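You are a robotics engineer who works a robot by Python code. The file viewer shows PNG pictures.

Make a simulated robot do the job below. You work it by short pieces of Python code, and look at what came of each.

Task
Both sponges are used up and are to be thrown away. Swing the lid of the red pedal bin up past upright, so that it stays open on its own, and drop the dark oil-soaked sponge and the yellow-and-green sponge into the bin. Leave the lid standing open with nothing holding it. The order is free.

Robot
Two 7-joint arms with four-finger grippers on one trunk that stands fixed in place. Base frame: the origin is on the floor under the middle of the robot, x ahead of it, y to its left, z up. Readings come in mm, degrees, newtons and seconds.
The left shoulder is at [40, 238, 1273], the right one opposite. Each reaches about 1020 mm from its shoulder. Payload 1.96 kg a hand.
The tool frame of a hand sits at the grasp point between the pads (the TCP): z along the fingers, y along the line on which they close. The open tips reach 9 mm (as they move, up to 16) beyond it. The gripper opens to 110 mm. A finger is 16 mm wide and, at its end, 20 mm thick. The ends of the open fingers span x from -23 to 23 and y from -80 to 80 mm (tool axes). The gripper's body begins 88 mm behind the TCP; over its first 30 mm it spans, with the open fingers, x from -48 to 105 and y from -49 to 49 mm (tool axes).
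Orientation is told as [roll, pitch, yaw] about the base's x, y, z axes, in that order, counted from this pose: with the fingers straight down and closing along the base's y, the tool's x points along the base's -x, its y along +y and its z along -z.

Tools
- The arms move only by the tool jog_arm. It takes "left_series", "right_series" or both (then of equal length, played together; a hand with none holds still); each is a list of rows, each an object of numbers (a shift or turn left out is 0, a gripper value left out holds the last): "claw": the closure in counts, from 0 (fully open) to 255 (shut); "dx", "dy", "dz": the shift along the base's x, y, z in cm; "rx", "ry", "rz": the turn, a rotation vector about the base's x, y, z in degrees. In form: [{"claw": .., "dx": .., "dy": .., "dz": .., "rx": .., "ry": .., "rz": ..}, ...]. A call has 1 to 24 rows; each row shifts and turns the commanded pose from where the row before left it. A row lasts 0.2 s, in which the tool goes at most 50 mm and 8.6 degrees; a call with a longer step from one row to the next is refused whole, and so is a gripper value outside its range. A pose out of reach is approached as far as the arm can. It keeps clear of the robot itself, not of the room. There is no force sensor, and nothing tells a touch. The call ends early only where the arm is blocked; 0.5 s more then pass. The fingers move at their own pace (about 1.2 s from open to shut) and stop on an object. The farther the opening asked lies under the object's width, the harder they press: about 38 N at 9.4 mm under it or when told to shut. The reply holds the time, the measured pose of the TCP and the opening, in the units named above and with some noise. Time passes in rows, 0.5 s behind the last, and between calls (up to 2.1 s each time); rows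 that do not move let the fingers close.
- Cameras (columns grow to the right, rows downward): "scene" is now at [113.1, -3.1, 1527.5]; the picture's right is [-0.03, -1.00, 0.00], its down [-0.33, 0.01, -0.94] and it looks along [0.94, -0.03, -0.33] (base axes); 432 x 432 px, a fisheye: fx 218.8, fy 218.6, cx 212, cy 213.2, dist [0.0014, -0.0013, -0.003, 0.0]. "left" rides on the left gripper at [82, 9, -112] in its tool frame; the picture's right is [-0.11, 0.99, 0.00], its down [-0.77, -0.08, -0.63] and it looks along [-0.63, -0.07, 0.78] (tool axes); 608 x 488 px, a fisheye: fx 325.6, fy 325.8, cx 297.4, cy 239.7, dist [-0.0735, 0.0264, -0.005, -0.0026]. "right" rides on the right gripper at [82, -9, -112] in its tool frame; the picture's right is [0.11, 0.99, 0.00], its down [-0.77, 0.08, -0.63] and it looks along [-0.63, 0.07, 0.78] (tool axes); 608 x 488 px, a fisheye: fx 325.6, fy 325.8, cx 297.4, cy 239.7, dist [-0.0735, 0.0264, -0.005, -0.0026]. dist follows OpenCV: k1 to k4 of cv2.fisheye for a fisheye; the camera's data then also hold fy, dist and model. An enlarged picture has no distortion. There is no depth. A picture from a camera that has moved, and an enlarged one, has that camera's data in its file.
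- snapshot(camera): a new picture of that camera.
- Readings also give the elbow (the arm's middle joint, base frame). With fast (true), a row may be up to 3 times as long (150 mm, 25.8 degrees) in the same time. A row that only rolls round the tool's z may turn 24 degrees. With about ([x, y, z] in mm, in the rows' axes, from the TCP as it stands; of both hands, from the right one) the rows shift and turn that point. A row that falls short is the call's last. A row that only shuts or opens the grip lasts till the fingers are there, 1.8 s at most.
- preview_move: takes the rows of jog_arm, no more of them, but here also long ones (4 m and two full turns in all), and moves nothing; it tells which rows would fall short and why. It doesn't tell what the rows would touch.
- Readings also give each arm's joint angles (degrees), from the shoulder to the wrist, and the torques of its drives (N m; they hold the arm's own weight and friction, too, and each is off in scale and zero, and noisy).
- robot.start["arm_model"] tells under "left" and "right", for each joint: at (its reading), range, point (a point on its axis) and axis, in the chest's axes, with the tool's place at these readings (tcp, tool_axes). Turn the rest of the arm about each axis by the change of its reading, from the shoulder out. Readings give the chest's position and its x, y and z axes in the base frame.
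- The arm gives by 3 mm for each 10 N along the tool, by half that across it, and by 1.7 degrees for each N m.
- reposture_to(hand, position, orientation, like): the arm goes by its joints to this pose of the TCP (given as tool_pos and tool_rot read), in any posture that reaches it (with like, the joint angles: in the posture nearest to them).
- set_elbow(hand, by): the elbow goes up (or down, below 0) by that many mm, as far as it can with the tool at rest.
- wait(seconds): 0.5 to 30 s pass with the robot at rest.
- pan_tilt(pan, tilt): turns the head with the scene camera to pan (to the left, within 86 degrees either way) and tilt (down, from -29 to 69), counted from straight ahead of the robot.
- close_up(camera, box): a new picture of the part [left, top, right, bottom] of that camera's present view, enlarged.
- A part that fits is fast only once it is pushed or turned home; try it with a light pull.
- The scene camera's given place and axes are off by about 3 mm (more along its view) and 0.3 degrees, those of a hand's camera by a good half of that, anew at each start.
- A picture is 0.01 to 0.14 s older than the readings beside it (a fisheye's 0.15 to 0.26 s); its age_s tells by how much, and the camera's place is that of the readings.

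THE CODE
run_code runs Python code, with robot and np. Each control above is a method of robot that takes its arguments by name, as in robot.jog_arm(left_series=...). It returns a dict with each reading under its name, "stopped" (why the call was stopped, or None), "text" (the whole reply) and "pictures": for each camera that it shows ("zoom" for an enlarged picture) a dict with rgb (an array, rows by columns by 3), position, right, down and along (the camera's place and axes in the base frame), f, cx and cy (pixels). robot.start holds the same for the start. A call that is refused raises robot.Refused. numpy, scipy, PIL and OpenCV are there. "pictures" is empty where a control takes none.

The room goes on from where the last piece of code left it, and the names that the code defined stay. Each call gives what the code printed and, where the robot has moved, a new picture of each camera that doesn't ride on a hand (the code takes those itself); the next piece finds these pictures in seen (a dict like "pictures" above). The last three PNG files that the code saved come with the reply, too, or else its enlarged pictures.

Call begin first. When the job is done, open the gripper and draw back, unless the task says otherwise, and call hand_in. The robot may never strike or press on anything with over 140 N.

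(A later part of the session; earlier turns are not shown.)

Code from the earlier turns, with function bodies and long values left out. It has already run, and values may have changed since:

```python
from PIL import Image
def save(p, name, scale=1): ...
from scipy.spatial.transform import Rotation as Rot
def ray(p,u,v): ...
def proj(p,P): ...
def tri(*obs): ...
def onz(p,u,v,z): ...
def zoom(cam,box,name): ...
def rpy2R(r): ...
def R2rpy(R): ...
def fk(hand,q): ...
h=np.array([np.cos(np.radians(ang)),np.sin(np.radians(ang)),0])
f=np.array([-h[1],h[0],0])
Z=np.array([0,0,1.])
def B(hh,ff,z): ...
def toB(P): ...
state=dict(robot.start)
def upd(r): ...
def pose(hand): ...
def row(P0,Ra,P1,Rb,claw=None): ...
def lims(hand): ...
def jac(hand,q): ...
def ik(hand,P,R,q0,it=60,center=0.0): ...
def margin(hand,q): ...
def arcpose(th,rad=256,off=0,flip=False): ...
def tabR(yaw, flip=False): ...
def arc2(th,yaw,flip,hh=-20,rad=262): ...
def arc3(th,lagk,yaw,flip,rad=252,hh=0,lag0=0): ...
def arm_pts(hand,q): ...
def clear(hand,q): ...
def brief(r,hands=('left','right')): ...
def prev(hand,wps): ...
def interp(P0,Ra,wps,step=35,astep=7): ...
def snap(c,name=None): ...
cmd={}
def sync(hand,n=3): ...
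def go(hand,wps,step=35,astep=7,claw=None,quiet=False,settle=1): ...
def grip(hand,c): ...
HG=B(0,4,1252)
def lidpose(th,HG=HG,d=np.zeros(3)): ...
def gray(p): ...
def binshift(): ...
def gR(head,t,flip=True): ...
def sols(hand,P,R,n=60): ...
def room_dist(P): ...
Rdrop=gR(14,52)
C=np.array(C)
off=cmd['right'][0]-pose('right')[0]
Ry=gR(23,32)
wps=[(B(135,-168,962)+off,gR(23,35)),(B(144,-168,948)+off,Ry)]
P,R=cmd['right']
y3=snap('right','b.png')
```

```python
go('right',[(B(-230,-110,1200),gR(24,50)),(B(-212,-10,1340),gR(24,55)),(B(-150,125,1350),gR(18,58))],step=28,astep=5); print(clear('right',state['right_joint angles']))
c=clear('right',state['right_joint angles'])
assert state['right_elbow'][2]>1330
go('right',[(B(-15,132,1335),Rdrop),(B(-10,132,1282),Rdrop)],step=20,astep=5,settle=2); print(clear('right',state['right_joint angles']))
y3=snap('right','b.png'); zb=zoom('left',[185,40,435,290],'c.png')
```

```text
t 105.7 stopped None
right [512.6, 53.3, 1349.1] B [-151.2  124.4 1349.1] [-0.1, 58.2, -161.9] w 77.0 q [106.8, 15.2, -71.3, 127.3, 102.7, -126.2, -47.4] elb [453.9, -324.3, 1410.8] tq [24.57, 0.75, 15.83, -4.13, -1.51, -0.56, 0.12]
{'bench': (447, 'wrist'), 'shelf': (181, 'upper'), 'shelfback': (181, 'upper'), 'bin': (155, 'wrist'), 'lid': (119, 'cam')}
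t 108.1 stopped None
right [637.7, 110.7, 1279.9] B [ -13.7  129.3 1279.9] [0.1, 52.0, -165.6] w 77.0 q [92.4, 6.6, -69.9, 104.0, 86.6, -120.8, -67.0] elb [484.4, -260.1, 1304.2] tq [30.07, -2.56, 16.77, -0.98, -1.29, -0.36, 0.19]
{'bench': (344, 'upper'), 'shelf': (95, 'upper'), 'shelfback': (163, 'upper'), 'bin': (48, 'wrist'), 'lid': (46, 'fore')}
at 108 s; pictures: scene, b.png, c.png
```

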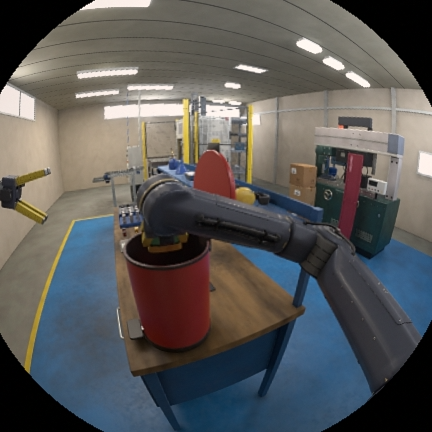

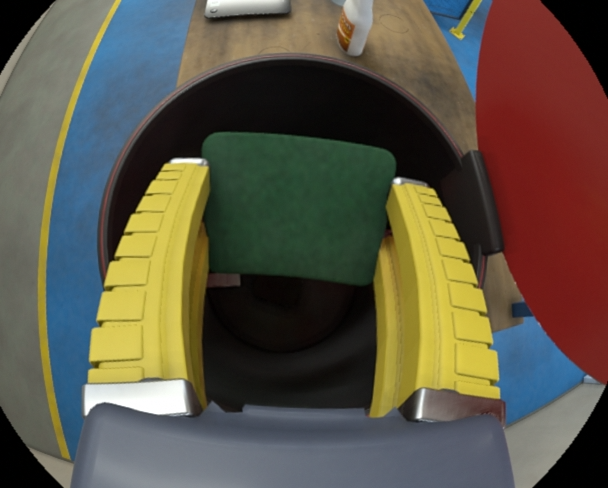

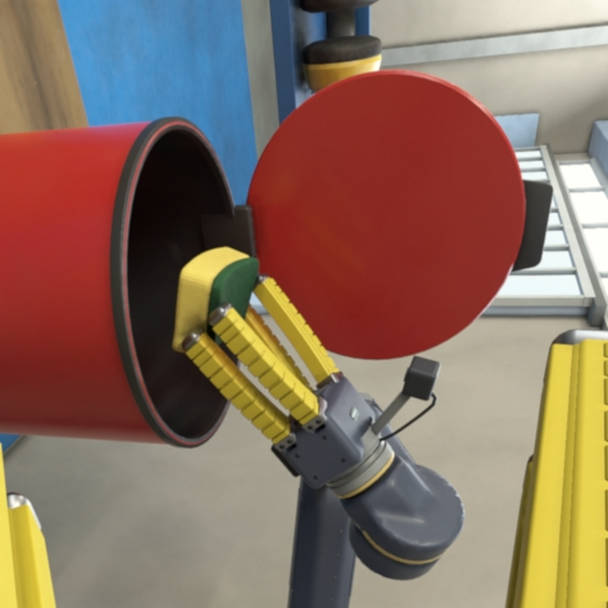

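```python
grip('right',0)
upd(robot.wait(seconds=1))
pr2=snap('right','r.png')
p=robot.close_up(camera='right',box=[200,190,390,380])['pictures']['zoom']
Image.fromarray((255*(np.asarray(p['rgb'])/255.)**0.5).astype(np.uint8)).save('a.png')
```

```text
width 109.9
at 111 s; pictures: scene, r.png, a.png
```

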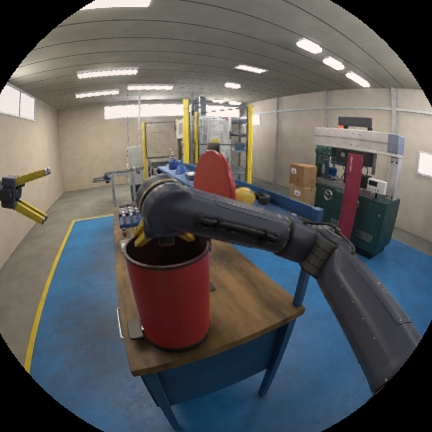

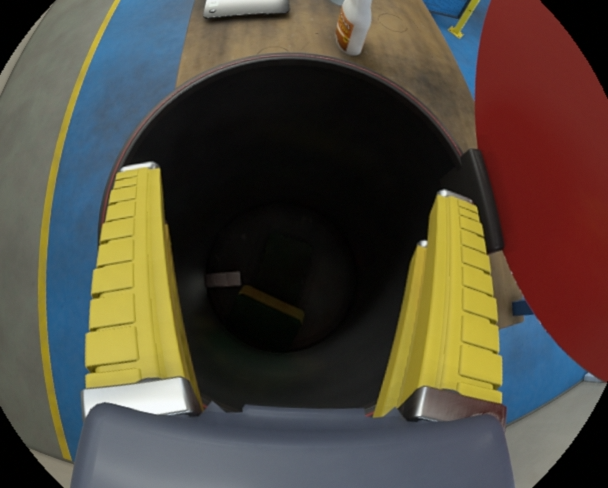

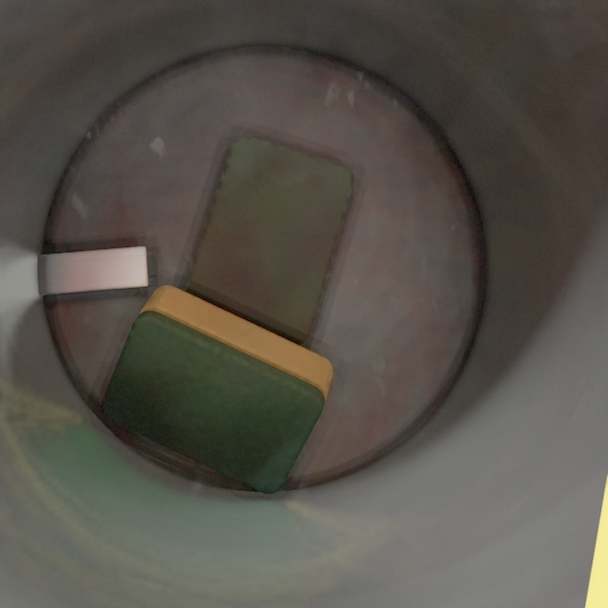

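```python
go('right',[(B(-20,132,1335),Rdrop),(B(-150,125,1350),gR(18,58)),(B(-212,-10,1340),gR(24,55)),(B(-250,-130,1250),gR(15,52))],step=30,astep=6,settle=2); print(clear('right',state['right_joint angles']))
upd(robot.wait(seconds=5))
fs=zoom('scene',[170,125,260,255],'a.png')
fl=zoom('left',[370,70,470,170],'b.png')
fa=zoom('scene',[100,130,330,380],'c.png')
print('bin shift px (about 5 px a mm)',binshift())
for th in (90,93,96,99):
    Rh=Rot.from_rotvec(h*np.radians(th)).as_matrix()
    print(th,proj(fs,HG+Rh@(B(-35,265,1252)-HG)).round(),proj(fs,HG+Rh@(B(35,265,1252)-HG)).round())
```

```text
t 114.8 stopped None
right [518.8, -225.7, 1247.1] B [-252.7 -135.6 1247.1] [-0.4, 52.1, -165.3] w 109.9 q [79.0, 54.3, -50.2, 142.6, 99.6, -114.6, -79.0] elb [318.6, -582.8, 1240.8] tq [19.61, 0.78, 12.85, -2.72, -1.29, -0.24, 0.12]
{'bench': (390, 'wrist'), 'shelf': (148, 'cam'), 'shelfback': (207, 'cam'), 'bin': (259, 'wrist'), 'lid': (134, 'cam')}
bin shift px (about 5 px a mm) (3, 6, 0.991)
90 [[195.  80.]] [[162.  78.]]
93 [[211.  80.]] [[177.  78.]]
96 [[226.  82.]] [[191.  79.]]
99 [[242.  84.]] [[205.  81.]]
at 120 s; pictures: scene, a.png, b.png, c.png
```

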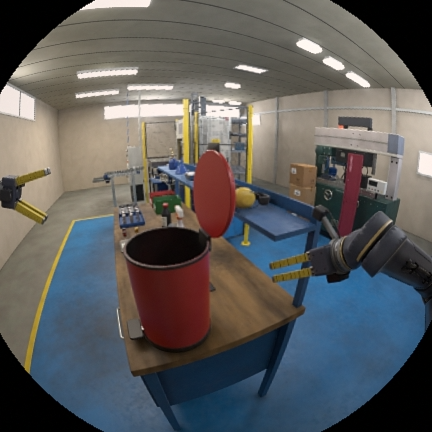

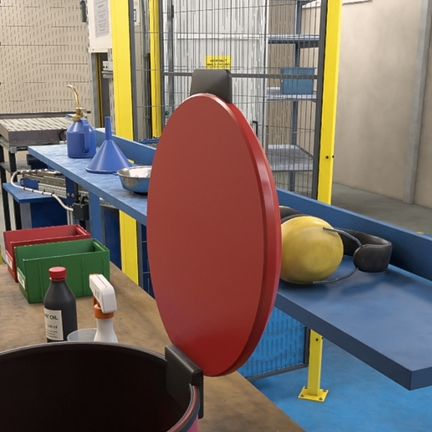

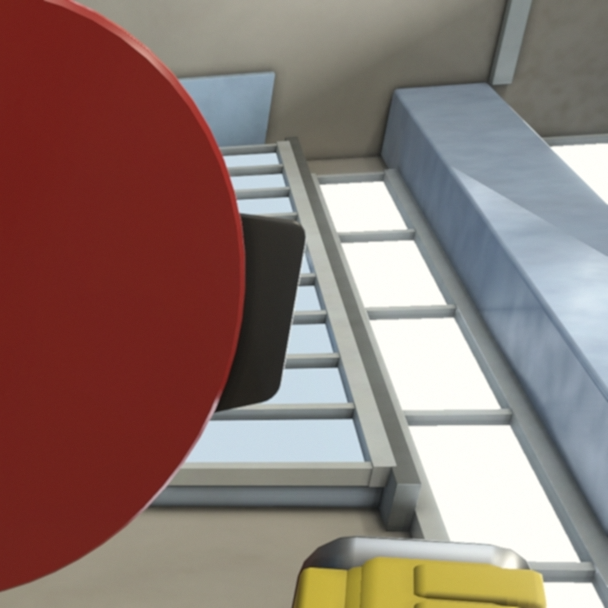

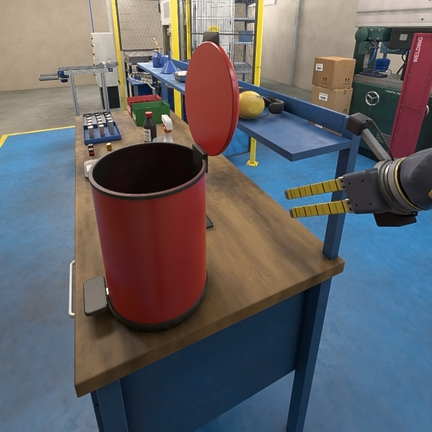

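Request:
hand_in()

```text
Handed in.
```

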